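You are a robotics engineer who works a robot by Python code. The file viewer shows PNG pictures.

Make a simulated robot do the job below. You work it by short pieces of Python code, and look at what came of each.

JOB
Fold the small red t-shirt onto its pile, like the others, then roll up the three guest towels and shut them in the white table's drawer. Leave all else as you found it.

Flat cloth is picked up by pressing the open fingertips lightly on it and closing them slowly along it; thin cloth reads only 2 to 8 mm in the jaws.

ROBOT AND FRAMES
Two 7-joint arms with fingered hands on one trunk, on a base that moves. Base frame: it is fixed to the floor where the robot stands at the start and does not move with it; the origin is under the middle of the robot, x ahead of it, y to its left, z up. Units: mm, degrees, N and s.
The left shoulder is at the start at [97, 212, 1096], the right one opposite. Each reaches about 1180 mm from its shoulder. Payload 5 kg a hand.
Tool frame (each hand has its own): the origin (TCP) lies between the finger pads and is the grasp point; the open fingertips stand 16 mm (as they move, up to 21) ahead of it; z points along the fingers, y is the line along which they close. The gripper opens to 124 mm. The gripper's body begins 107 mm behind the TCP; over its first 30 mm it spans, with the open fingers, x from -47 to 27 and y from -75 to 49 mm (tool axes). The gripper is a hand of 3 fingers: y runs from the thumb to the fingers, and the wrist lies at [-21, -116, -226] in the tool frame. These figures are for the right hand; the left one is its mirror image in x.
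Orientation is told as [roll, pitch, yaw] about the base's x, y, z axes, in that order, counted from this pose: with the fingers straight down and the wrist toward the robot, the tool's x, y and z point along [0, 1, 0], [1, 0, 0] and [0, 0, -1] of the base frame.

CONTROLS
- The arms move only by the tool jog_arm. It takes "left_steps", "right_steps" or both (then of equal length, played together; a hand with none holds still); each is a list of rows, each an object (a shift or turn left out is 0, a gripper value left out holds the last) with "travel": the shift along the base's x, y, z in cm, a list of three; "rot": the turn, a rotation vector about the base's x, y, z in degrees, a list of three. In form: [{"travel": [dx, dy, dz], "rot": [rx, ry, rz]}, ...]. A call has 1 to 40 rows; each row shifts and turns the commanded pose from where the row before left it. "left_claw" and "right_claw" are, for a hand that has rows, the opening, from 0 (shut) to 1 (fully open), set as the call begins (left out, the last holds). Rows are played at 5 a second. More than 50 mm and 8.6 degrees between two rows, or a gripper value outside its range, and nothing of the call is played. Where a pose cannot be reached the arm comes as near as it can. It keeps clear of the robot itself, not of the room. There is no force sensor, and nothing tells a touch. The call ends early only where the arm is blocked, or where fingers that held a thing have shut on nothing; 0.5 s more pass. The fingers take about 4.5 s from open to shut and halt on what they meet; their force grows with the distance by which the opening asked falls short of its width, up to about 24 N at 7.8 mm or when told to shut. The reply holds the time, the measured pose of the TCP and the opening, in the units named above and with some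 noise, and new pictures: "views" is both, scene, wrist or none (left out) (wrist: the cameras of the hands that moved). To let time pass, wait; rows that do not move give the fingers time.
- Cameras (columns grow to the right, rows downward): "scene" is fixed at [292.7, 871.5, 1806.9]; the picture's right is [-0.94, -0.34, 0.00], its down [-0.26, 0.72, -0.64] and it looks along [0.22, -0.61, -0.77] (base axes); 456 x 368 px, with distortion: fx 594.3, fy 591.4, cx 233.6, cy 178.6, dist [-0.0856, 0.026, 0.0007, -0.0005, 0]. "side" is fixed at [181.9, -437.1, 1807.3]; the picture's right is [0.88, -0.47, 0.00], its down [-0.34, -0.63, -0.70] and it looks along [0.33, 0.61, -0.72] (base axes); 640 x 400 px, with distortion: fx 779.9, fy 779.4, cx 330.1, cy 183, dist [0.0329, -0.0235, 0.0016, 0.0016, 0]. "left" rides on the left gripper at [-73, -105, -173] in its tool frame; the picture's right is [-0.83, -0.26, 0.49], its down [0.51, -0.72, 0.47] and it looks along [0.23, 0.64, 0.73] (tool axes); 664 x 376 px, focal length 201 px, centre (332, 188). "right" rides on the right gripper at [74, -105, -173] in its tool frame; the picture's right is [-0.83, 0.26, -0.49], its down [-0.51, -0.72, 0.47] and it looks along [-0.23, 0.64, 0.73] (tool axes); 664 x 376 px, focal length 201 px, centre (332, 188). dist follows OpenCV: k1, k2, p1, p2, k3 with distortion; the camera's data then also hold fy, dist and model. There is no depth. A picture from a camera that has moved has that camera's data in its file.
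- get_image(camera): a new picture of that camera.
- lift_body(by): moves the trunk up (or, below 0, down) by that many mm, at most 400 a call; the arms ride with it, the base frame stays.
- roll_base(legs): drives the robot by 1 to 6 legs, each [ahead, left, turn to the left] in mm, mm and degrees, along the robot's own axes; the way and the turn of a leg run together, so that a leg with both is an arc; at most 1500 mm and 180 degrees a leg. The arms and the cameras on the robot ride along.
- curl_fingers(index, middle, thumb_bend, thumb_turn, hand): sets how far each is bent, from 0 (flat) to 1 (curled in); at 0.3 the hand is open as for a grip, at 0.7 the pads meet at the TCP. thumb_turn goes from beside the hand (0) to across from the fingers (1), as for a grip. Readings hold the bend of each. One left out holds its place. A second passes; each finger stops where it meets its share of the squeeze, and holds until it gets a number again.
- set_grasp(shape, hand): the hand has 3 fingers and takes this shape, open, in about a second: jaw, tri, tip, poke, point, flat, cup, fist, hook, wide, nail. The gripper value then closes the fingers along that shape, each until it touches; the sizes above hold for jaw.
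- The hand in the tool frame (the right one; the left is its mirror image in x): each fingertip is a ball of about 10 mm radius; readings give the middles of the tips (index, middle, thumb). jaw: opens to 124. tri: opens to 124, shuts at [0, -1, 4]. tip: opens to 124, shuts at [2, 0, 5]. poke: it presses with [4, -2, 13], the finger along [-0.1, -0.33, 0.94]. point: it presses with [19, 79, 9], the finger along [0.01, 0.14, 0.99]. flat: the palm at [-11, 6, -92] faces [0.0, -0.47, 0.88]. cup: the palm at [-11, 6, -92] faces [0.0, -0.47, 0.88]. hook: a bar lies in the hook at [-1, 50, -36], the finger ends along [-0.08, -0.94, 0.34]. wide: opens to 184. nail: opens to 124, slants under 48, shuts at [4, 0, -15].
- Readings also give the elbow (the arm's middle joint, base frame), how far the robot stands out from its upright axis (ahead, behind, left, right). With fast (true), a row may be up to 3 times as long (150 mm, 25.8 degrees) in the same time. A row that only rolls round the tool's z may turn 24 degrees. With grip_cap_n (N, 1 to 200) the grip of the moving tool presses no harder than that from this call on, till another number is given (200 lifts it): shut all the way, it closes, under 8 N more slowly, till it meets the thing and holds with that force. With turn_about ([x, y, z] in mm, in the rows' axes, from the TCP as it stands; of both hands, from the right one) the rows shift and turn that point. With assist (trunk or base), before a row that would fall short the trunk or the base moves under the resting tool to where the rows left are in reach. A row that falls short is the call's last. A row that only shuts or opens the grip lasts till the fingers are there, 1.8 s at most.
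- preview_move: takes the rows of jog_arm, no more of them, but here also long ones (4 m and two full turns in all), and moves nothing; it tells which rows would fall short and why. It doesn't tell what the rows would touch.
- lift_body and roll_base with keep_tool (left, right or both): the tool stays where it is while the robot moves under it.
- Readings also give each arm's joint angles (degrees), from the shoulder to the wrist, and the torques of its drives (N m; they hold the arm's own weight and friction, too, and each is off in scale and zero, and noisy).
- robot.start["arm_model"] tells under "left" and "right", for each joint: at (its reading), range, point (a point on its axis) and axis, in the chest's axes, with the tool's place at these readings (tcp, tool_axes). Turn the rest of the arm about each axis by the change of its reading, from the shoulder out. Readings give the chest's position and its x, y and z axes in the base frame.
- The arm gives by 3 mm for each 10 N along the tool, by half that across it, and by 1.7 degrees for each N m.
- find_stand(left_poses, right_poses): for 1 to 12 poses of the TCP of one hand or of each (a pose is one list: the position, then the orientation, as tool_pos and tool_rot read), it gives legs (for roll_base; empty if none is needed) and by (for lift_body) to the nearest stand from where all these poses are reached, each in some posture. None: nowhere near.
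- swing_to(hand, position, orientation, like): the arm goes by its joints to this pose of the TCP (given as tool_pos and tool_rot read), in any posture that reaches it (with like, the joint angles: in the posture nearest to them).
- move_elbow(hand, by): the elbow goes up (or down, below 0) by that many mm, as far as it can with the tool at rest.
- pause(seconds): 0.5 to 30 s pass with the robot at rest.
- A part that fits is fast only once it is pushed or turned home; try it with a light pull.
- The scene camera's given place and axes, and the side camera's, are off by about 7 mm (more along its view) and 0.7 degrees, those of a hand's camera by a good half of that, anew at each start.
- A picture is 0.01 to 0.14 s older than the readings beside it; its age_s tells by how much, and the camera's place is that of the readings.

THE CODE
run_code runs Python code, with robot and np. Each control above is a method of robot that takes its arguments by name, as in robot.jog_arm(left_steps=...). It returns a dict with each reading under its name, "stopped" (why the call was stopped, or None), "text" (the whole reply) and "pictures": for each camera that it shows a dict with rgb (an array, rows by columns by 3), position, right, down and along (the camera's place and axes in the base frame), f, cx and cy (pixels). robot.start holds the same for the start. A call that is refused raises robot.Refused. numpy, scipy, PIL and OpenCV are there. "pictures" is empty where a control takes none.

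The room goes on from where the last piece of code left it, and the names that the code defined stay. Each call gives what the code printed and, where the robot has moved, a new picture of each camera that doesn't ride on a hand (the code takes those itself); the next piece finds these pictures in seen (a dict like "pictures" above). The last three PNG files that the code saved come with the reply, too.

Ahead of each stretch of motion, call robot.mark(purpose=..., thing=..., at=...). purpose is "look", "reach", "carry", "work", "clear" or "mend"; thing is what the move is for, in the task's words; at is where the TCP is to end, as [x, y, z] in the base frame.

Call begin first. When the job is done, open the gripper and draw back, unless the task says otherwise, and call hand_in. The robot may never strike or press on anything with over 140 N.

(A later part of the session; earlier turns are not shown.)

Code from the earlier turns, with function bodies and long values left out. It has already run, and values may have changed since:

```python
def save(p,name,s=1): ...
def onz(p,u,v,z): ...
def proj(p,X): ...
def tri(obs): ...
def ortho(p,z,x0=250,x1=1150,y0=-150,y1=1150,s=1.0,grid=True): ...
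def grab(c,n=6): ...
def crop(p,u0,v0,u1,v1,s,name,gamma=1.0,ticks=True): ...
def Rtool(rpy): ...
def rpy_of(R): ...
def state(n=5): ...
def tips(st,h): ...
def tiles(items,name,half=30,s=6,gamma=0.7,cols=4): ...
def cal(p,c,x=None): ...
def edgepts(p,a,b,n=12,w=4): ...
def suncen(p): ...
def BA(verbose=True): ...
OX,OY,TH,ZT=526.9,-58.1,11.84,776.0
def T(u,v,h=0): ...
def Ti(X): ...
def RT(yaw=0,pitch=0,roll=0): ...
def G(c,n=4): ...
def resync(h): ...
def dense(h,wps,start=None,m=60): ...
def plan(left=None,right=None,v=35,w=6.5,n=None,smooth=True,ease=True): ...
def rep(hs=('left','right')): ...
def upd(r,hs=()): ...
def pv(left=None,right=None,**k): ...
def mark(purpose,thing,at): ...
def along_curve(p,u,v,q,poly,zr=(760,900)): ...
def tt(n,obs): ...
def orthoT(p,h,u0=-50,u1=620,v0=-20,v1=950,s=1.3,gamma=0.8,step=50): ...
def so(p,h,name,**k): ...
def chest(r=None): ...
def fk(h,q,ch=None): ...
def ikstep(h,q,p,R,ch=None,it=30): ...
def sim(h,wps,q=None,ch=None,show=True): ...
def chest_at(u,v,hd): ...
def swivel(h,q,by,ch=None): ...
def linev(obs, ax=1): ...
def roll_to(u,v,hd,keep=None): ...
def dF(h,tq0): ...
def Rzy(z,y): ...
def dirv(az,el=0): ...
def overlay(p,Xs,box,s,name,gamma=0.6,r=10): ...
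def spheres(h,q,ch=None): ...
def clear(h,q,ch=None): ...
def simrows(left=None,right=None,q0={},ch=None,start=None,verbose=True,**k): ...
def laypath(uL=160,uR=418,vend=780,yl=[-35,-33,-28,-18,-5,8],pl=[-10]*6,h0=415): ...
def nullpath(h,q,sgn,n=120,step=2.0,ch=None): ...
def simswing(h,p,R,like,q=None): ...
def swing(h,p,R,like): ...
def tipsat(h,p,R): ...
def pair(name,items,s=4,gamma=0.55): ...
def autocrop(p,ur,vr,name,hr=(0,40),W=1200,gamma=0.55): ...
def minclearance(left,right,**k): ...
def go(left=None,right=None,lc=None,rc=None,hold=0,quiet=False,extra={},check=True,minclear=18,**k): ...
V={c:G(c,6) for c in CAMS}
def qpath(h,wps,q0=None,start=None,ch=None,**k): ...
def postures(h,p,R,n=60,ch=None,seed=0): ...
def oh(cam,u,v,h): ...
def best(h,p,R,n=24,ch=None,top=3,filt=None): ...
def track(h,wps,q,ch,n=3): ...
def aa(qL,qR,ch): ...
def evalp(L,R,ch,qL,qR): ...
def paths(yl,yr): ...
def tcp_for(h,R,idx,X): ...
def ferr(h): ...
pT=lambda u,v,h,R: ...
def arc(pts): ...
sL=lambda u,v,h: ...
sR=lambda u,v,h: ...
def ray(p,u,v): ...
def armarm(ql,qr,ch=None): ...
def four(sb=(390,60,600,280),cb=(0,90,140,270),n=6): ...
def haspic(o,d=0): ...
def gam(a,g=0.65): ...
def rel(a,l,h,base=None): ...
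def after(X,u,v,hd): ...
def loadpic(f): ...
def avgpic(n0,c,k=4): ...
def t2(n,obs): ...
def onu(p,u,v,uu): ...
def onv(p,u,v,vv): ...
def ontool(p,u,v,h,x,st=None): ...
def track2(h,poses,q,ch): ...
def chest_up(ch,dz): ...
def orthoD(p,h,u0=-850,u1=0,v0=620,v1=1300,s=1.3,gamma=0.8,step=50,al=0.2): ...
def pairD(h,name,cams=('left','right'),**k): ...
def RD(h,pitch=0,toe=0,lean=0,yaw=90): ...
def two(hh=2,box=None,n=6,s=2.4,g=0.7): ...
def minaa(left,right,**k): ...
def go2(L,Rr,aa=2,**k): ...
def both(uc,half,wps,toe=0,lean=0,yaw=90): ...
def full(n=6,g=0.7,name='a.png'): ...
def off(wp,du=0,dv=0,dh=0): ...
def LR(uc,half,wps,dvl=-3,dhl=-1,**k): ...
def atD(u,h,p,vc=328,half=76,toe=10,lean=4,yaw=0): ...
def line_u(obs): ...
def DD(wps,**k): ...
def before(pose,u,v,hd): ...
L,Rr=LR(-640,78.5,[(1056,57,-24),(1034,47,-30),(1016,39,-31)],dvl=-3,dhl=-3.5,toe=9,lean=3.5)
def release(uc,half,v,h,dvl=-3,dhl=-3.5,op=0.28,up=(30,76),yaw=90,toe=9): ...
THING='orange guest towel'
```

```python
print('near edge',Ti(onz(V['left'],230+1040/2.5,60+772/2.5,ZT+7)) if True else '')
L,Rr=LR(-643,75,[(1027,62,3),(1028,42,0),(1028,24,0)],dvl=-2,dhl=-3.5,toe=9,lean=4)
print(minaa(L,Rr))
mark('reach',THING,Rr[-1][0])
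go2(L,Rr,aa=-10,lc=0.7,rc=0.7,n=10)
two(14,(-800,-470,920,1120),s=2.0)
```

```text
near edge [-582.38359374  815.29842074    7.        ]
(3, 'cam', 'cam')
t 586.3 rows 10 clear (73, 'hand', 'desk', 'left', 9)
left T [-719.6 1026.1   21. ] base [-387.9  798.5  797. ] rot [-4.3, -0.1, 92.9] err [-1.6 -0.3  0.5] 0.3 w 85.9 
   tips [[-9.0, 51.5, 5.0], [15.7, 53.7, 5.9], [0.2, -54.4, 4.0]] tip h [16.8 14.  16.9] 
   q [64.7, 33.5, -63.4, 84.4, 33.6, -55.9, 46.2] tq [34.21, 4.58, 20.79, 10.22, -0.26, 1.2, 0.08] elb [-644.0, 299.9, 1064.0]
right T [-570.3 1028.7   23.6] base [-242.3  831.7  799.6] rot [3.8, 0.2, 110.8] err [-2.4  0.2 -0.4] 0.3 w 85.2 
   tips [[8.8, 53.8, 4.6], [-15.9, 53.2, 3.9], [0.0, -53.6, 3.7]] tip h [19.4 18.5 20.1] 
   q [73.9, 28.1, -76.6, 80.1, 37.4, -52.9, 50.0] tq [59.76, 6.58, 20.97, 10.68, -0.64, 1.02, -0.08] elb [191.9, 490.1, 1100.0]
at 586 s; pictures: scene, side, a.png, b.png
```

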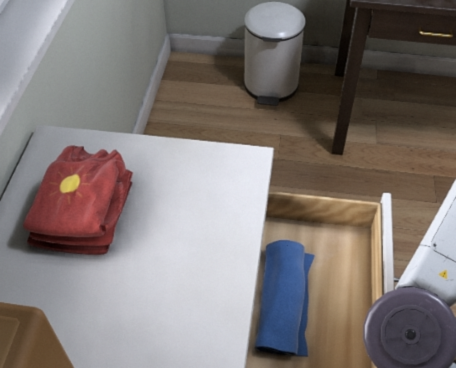

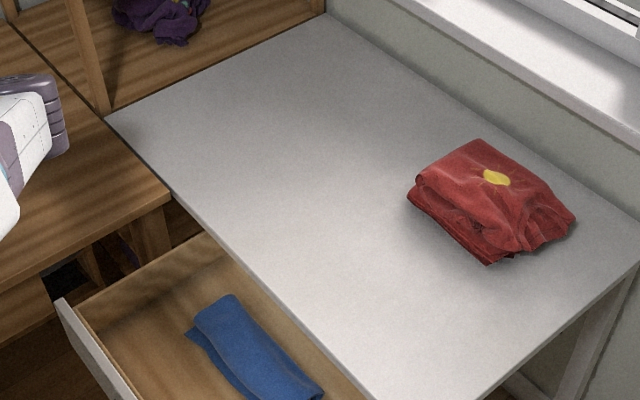

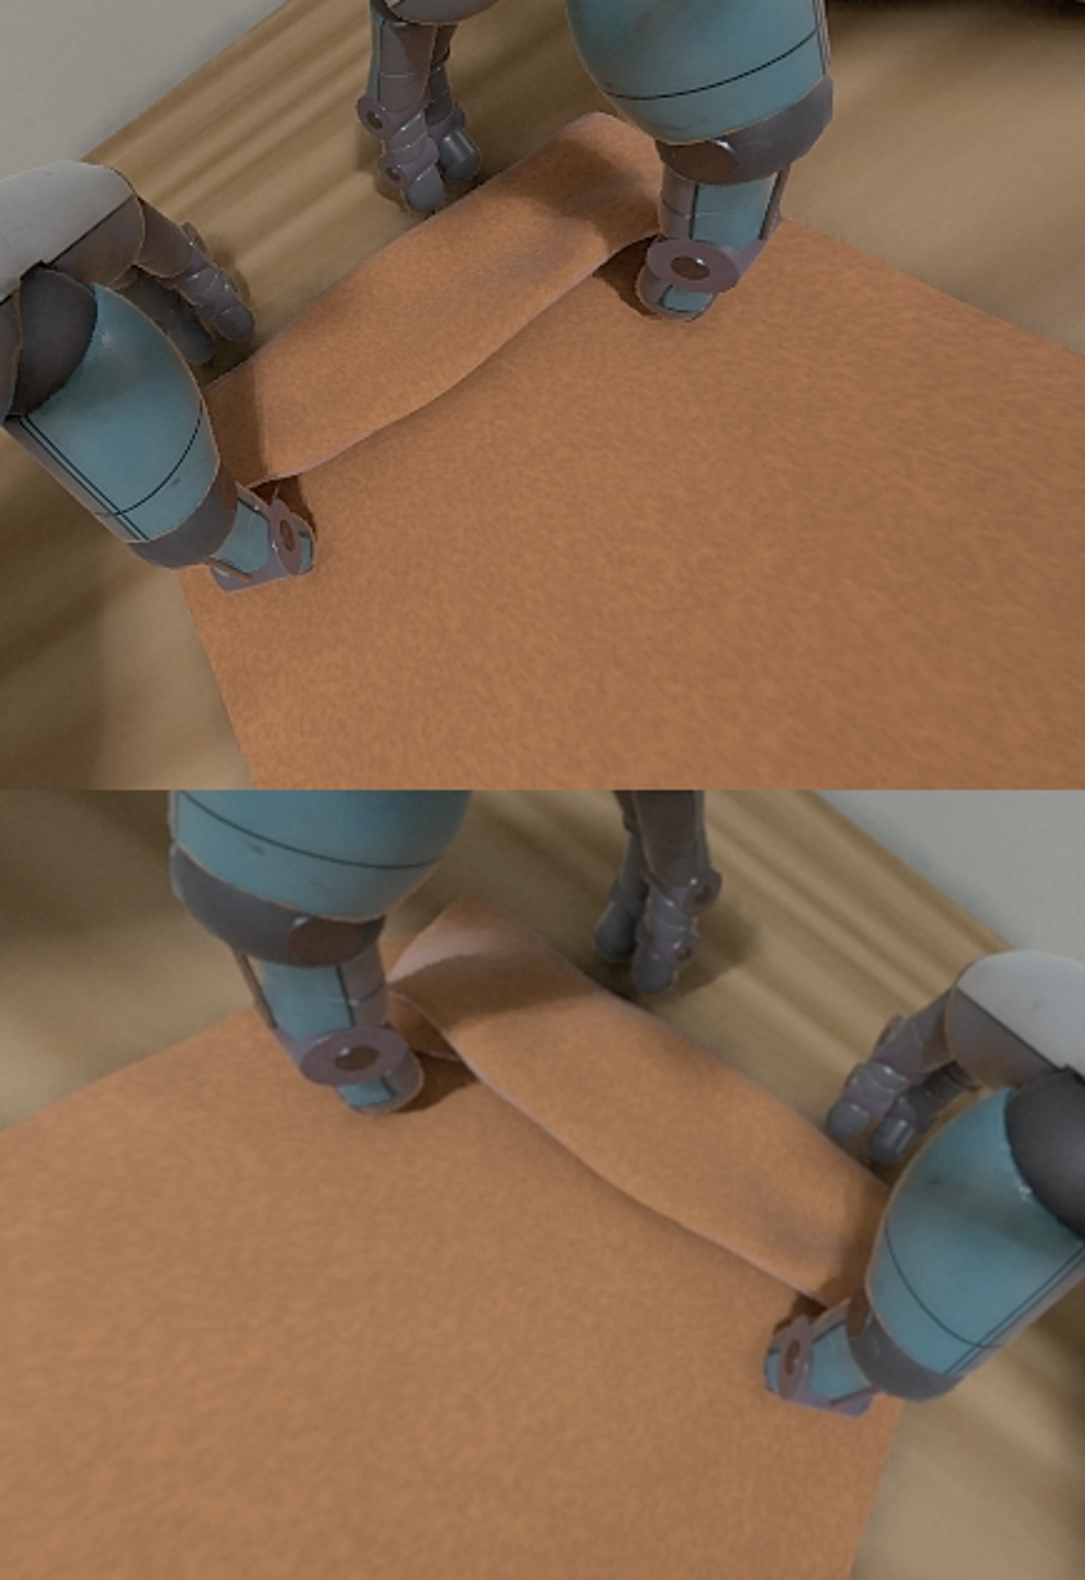

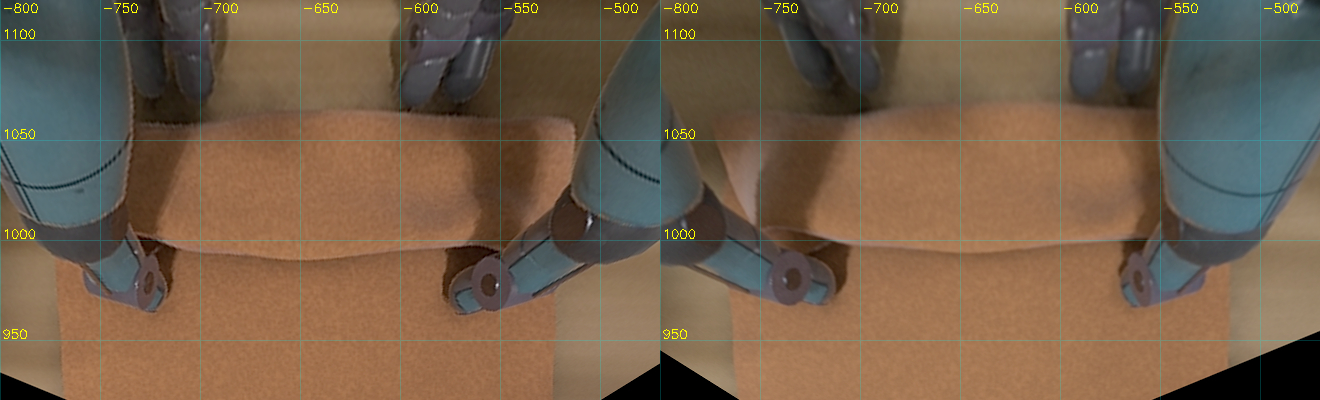

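```python
L,Rr=LR(-643,75,[(1045,24,0)],dvl=-2,dhl=-3.5,toe=9,lean=4)
mark('work',THING,Rr[-1][0])
go2(L,Rr,aa=-10,lc=0.42,rc=0.42,n=6,ease=False)
two(14,(-800,-470,920,1120),s=2.0)
```

```text
t 588.0 rows 6 clear (73, 'hand', 'desk', 'left', 0)
left T [-719.8 1042.7   20.7] base [-391.5  814.7  796.7] rot [-4.4, -0.1, 92.9] err [-1.7 -0.7  0.2] 0.4 w 43.4 
   tips [[-8.8, 25.6, 3.3], [15.0, 30.3, 3.7], [-1.5, -26.3, 2.5]] tip h [18.1 15.9 18.3] 
   q [65.6, 32.2, -63.2, 81.3, 34.7, -55.0, 44.3] tq [35.43, 4.14, 20.58, 10.03, -0.32, 1.11, 0.15] elb [-636.1, 310.0, 1066.2]
right T [-569.9 1045.7   24.5] base [-245.4  848.4  800.5] rot [3.8, 0.2, 110.8] err [-2.   0.3  0.5] 0.3 w 36.9 
   tips [[8.6, 24.6, 3.8], [-14.6, 26.7, 4.3], [0.1, -22.7, 2.0]] tip h [21.2 19.1 22.6] 
   q [74.6, 26.7, -76.2, 76.8, 38.8, -51.9, 48.0] tq [58.75, 5.72, 20.44, 9.44, -0.6, 0.79, -0.27] elb [181.0, 495.1, 1103.0]
at 589 s; pictures: scene, side, a.png, b.png
```

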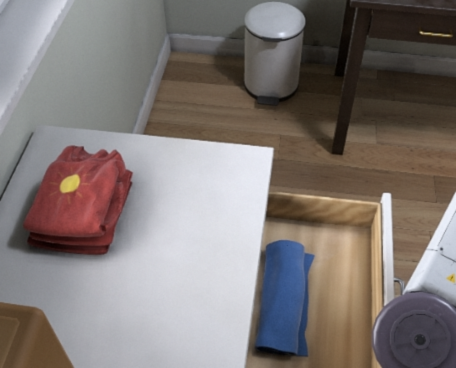

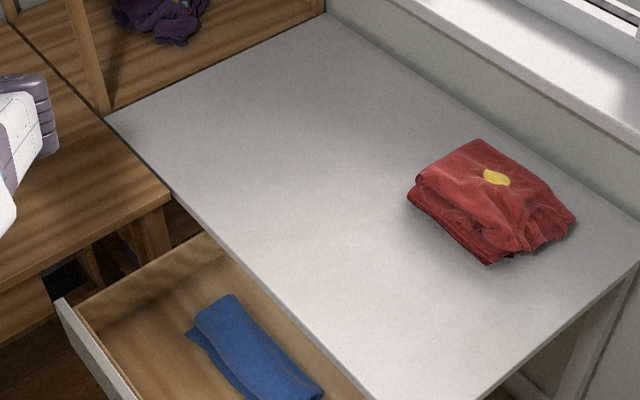

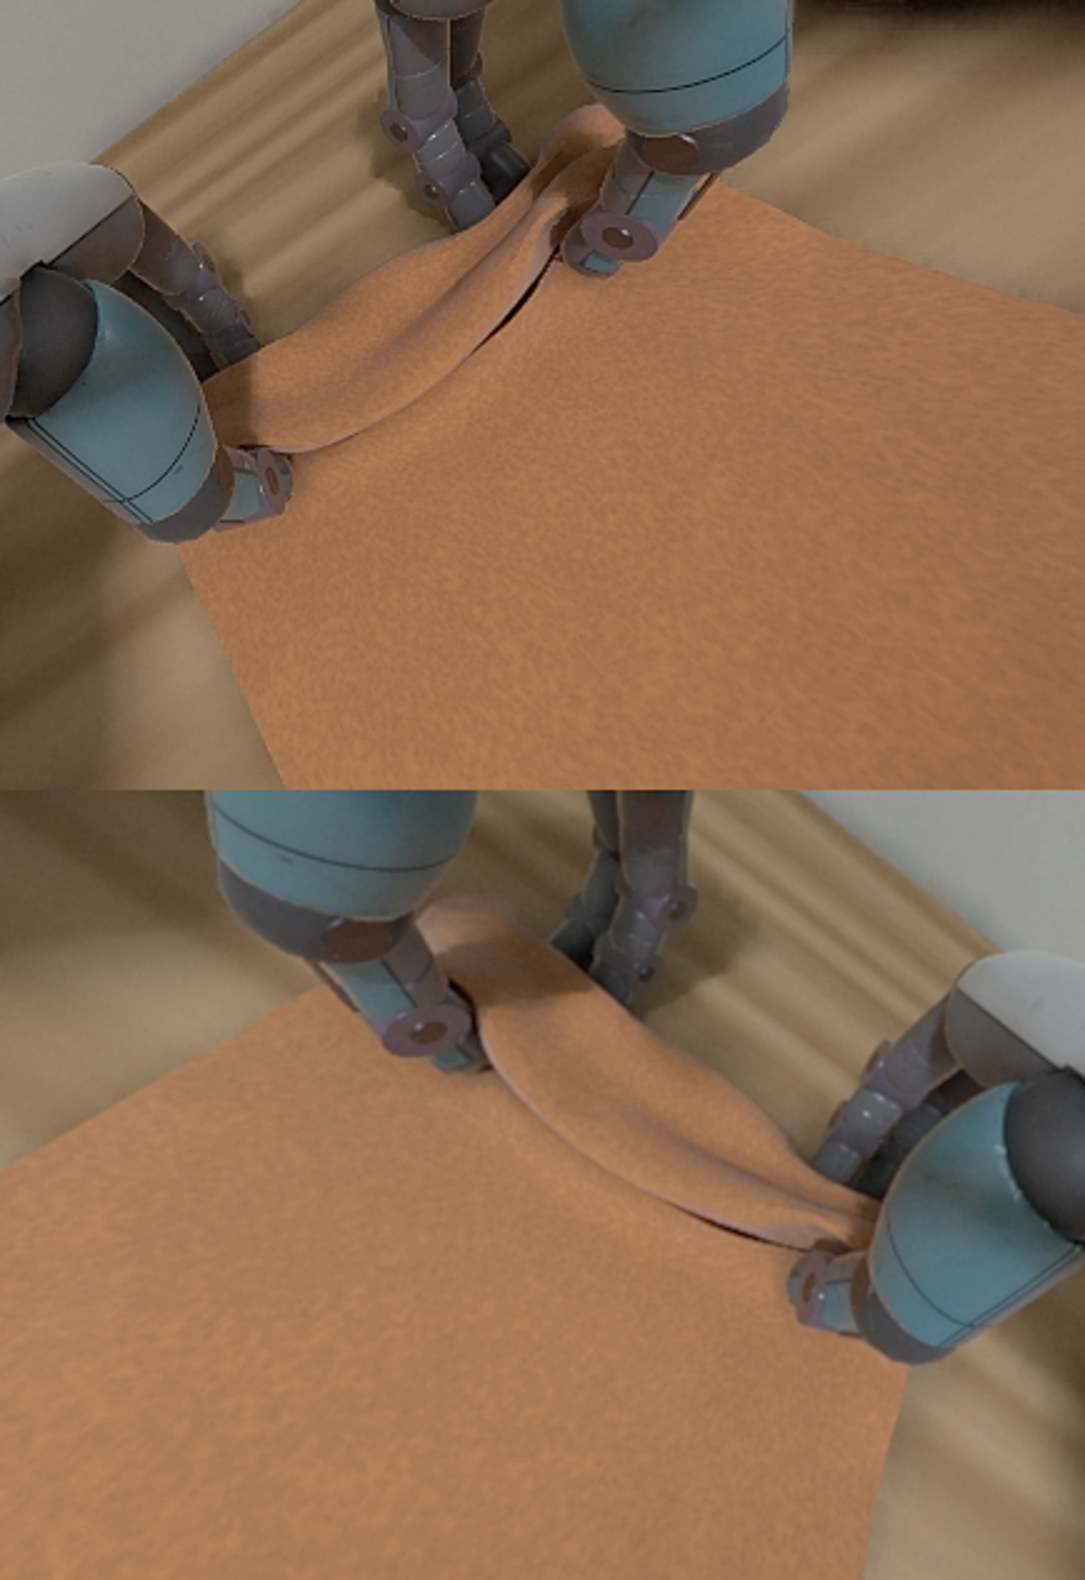

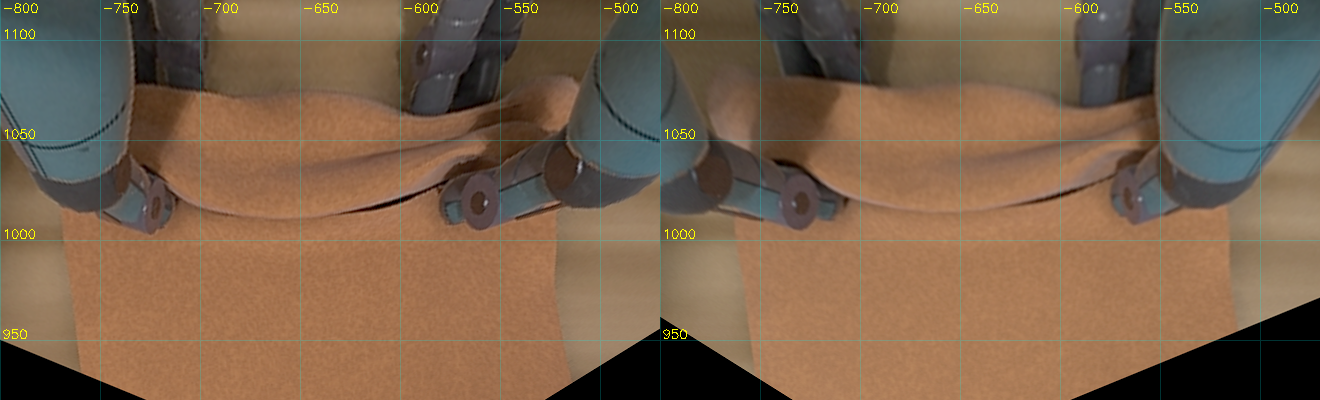

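```python
L,Rr=LR(-643,76,[(1044,42,3),(1046,76,9)],dvl=-2,dhl=-3.5,toe=9.5,lean=4)
mark('reach',THING,Rr[-1][0])
go2(L,Rr,aa=-10,lc=0.46,rc=0.46,n=6)
two(16,(-800,-470,780,1120),s=2.0)
```

```text
t 590.5 rows 6 clear (78, 'hand', 'desk', 'left', 0)
left T [-721.1 1044.5   73. ] base [-393.2  816.2  849. ] rot [-4.1, 8.7, 92.5] err [-2.2  0.   0.5] 0.4 w 55.8 
   tips [[-9.1, 37.7, 4.7], [15.3, 38.2, 5.2], [0.3, -38.7, 4.3]] tip h [63.3 61.  74.6] 
   q [71.8, 31.1, -63.4, 79.2, 46.0, -65.4, 38.8] tq [37.13, 3.14, 21.6, 9.69, -0.15, 1.03, 0.11] elb [-633.1, 341.9, 1100.7]
right T [-568.5 1046.9   75.6] base [-244.3  849.9  851.6] rot [4.1, 9.0, 111.3] err [-1.6  0.6 -0.4] 0.1 w 55.2 
   tips [[8.7, 37.5, 4.9], [-16.3, 37.8, 5.4], [0.2, -39.0, 2.9]] tip h [65.5 63.2 78.9] 
   q [80.0, 25.3, -75.6, 74.3, 51.6, -61.0, 40.7] tq [65.45, 4.78, 21.69, 9.32, -0.42, 0.82, -0.28] elb [165.8, 517.1, 1138.0]
at 590 s; pictures: scene, side, a.png, b.png
```

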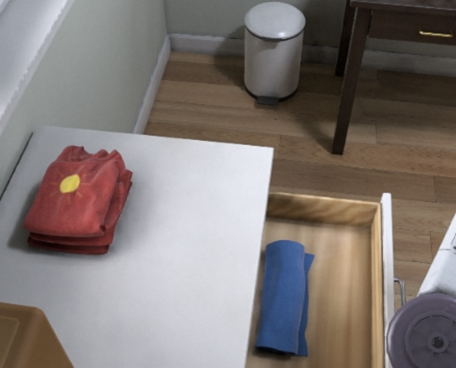

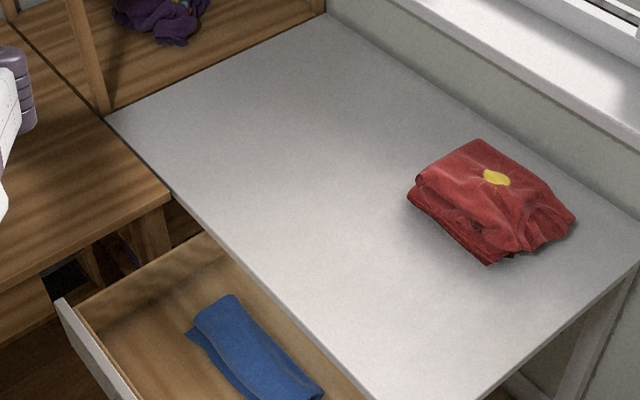

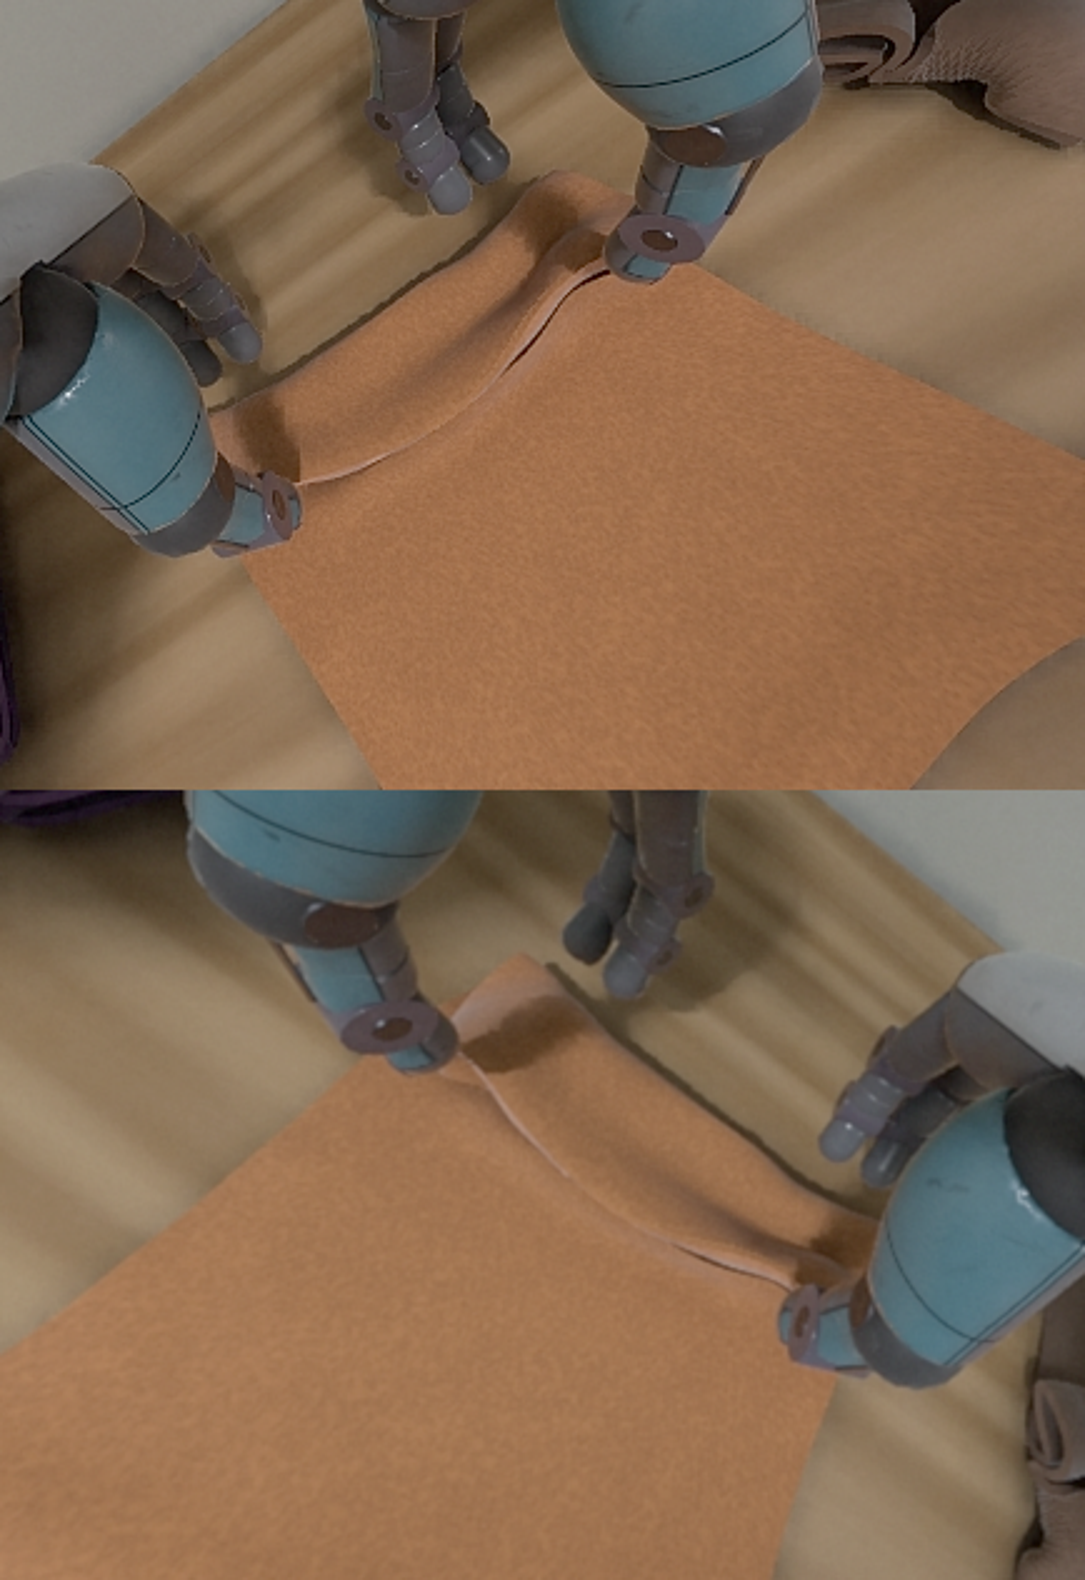

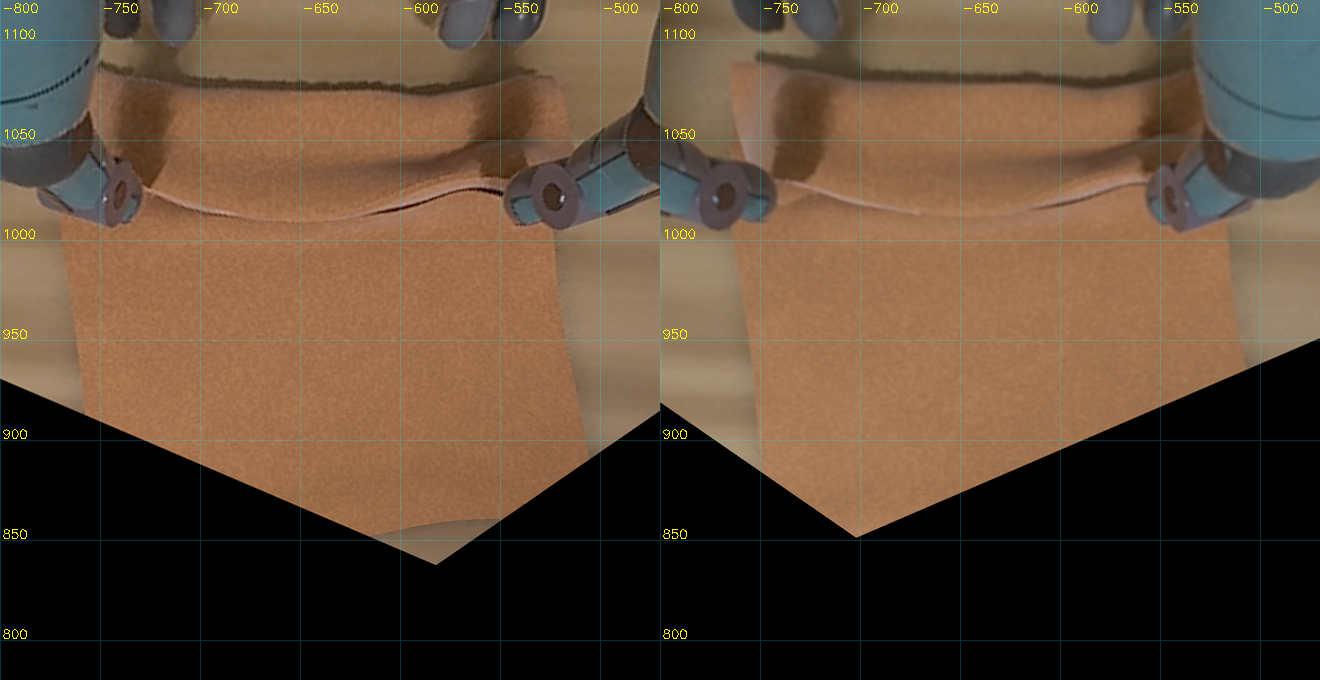

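```python
L,Rr=LR(-632,80,[(980,90,6),(893,85,2)],dvl=-8,dhl=-2.5,toe=9,lean=3.5)
mark('mend',THING,T(-550,895,20))
go2(L,Rr,aa=-10,lc=0.28,rc=0.28,v=30)
two(8,(-800,-450,760,1120),s=2.0)
```

```text
t 592.3 rows 7 clear (124, 'hand', 'desk', 'left', 0)
left T [-714.   884.9   83.2] base [-353.5  661.5  859.2] rot [-3.6, 1.9, 92.9] err [-2.  -0.5  0.7] 0.2 w 35.6 
   tips [[-8.4, 26.1, 5.6], [14.6, 27.1, 5.3], [-0.2, -28.2, 3.3]] tip h [77.3 76.1 80.9] 
   q [61.6, 43.1, -64.3, 110.7, 30.9, -70.2, 58.0] tq [28.77, 5.68, 21.13, 9.38, -0.4, 0.84, 0.11] elb [-702.1, 242.9, 1078.9]
right T [-553.6  893.4   84.8] base [-198.2  702.7  860.8] rot [3.2, 1.9, 110.8] err [-1.6  0.1 -0.2] 0.3 w 36.0 
   tips [[8.9, 27.2, 4.5], [-15.5, 27.2, 5.3], [0.0, -28.0, 2.9]] tip h [79.9 77.7 82.8] 
   q [72.4, 40.1, -76.8, 106.9, 34.4, -65.7, 60.4] tq [50.36, 8.39, 21.3, 10.33, -0.78, 0.63, -0.32] elb [285.9, 457.1, 1120.0]
at 592 s; pictures: scene, side, a.png, b.png
```

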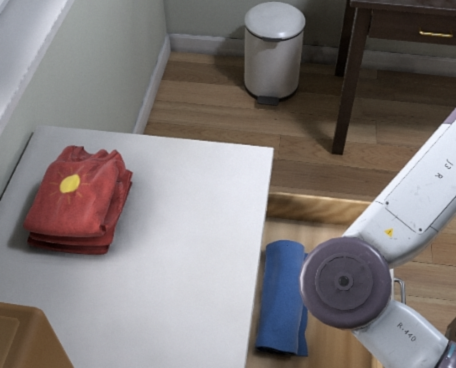

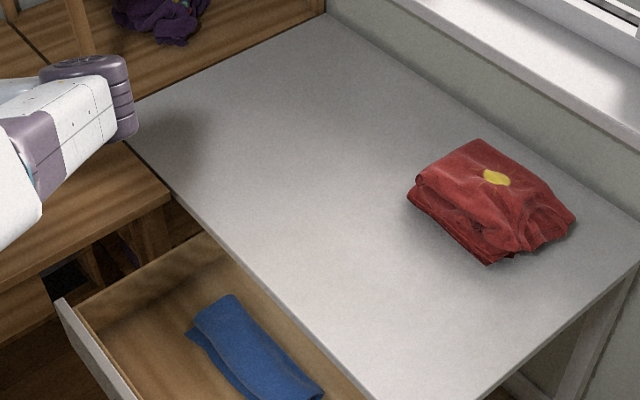

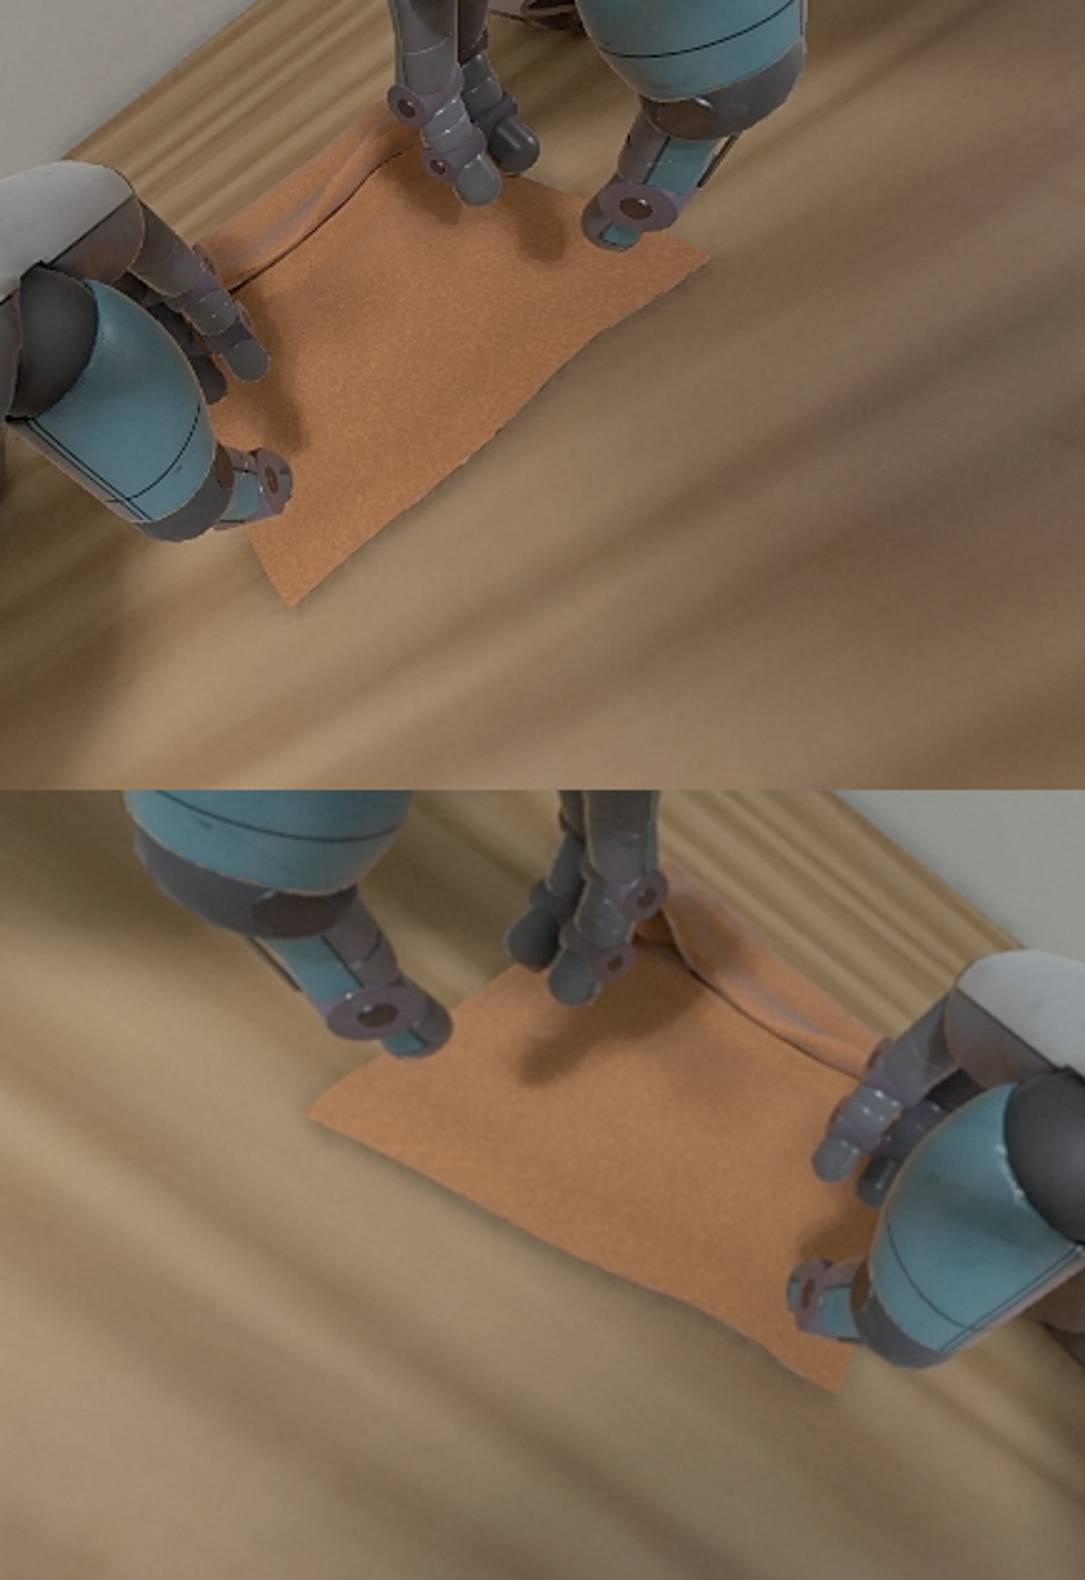

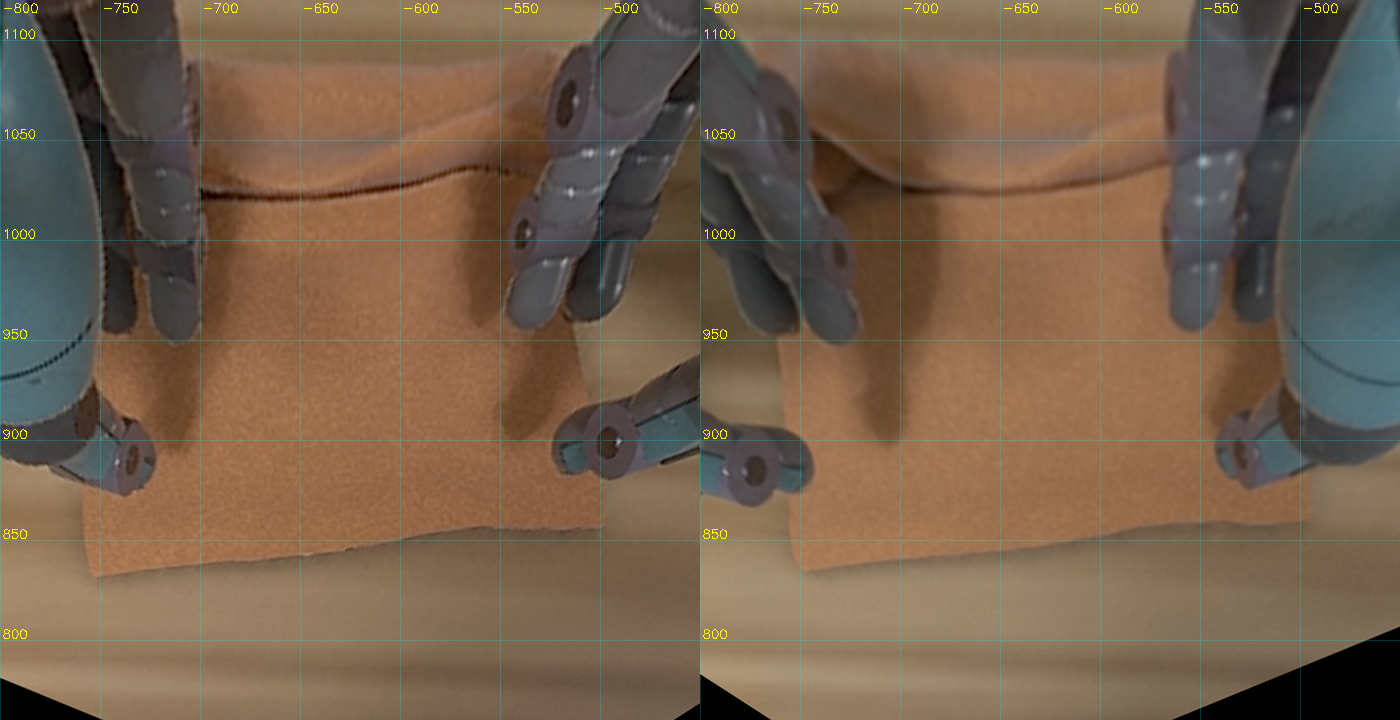

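```python
L,Rr=LR(-626.5,80,[(885,48,-1),(884.5,20.5,-2)],dvl=0,dhl=-2.7,toe=10,lean=2.3,yaw=97)
mark('reach',THING,Rr[-1][0])
go2(L,Rr,aa=-10,v=16)
two(8,(-800,-450,780,980),s=2.0)
```

```text
t 594.0 rows 6 clear (72, 'hand', 'desk', 'left', 5)
left T [-707.5  875.    20.4] base [-345.1  653.1  796.4] rot [-2.5, -1.8, 98.9] err [-1.6 -0.1  2.6] 0.3 w 35.6 
   tips [[-8.8, 26.8, 4.8], [15.0, 28.2, 4.4], [-0.2, -28.2, 3.3]] tip h [16.8 16.2 16.2] 
   q [55.9, 40.6, -66.4, 108.6, 17.4, -69.3, 67.1] tq [24.78, 6.11, 16.8, 9.72, -0.2, 0.37, 0.04] elb [-681.9, 227.9, 1043.0]
right T [-548.9  894.8   22.8] base [-193.9  705.   798.8] rot [2.2, -1.7, 118.9] err [-1.9  0.1  2.3] 0.3 w 36.3 
   tips [[8.9, 27.2, 4.5], [-15.5, 27.2, 5.3], [0.0, -28.0, 2.9]] tip h [19.5 17.7 19.1] 
   q [68.9, 40.7, -79.6, 102.6, 29.7, -53.7, 54.3] tq [43.35, 10.13, 18.62, 10.28, -0.31, 0.63, -0.33] elb [291.9, 440.9, 1101.0]
at 594 s; pictures: scene, side, a.png, b.png
```

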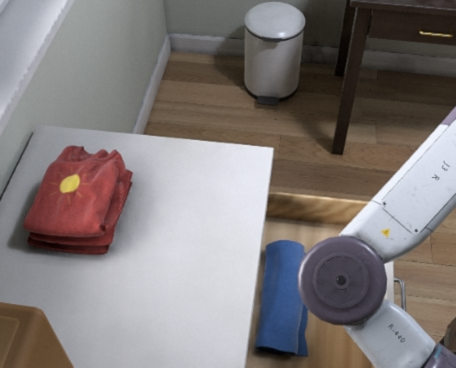

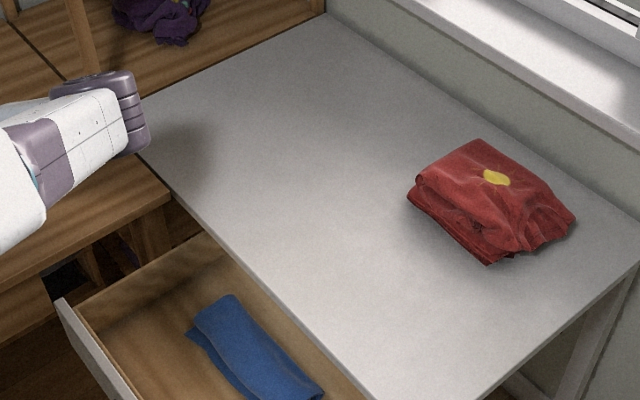

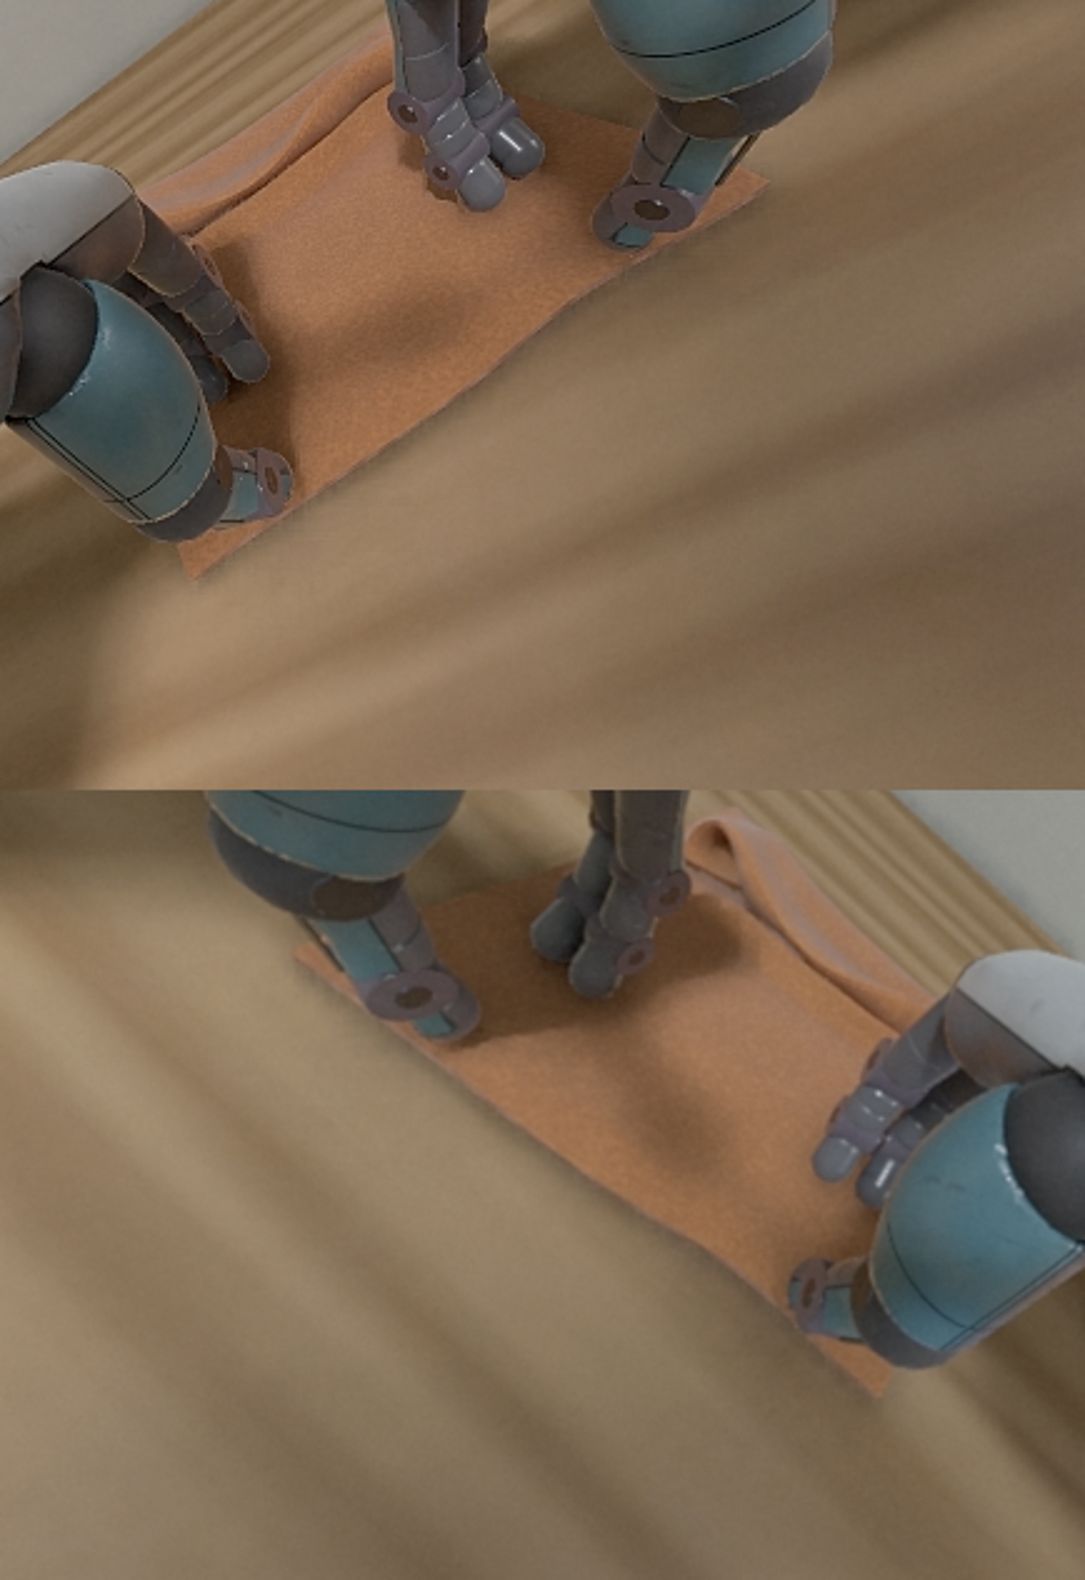

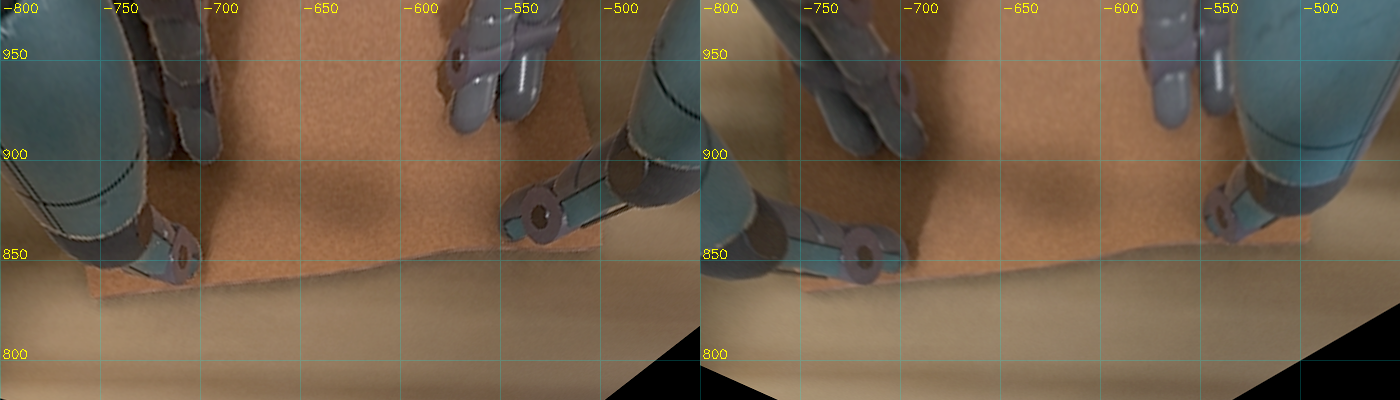

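```python
L,Rr=LR(-626.5,80,[(884.5,20.5,-2)],dvl=0,dhl=-2.7,toe=10,lean=2.3,yaw=97)
go2(L,Rr,aa=-10,lc=0,rc=0,n=2,hold=5,quiet=True)
L,Rr=LR(-628,80,[(885,45,-2),(886,110,-3)],dvl=0,dhl=-2,toe=9,lean=3,yaw=95)
mark('work',THING,T(-556,805,400))
go2(L,Rr,aa=-10,v=22)
two(8,(-800,-450,780,980),s=2.0)
```

```text
t 599.4 rows 6 clear (80, 'hand', 'desk', 'left', 0)
left T [-709.3  879.3  109.3] base [-347.7  657.   885.3] rot [-3.2, -2.7, 98.0] err [-1.6 -0.   1.3] 0.4 w 0.0 
   tips [[-17.1, 2.8, 4.5], [16.0, 2.8, 2.7], [-0.8, -11.3, 3.8]] tip h [105.9 105.8 105. ] 
   q [60.8, 43.0, -63.6, 115.4, 23.7, -75.0, 65.3] tq [27.76, 6.04, 20.42, 9.22, -0.59, 0.58, 0.03] elb [-699.9, 240.9, 1074.9]
right T [-550.4  893.4  110.1] base [-195.1  703.4  886.1] rot [2.9, -3.1, 115.8] err [-2.1  0.   0.1] 0.1 w 0.0 
   tips [[8.7, 6.2, 5.3], [-16.3, 4.7, 4.8], [-0.3, -9.3, 3.6]] tip h [105.6 104.7 106. ] 
   q [72.7, 42.9, -76.3, 110.3, 32.5, -61.5, 57.4] tq [49.88, 9.39, 21.88, 9.23, -0.72, 0.57, -0.43] elb [304.9, 450.1, 1128.9]
at 599 s; pictures: scene, side, a.png, b.png
```

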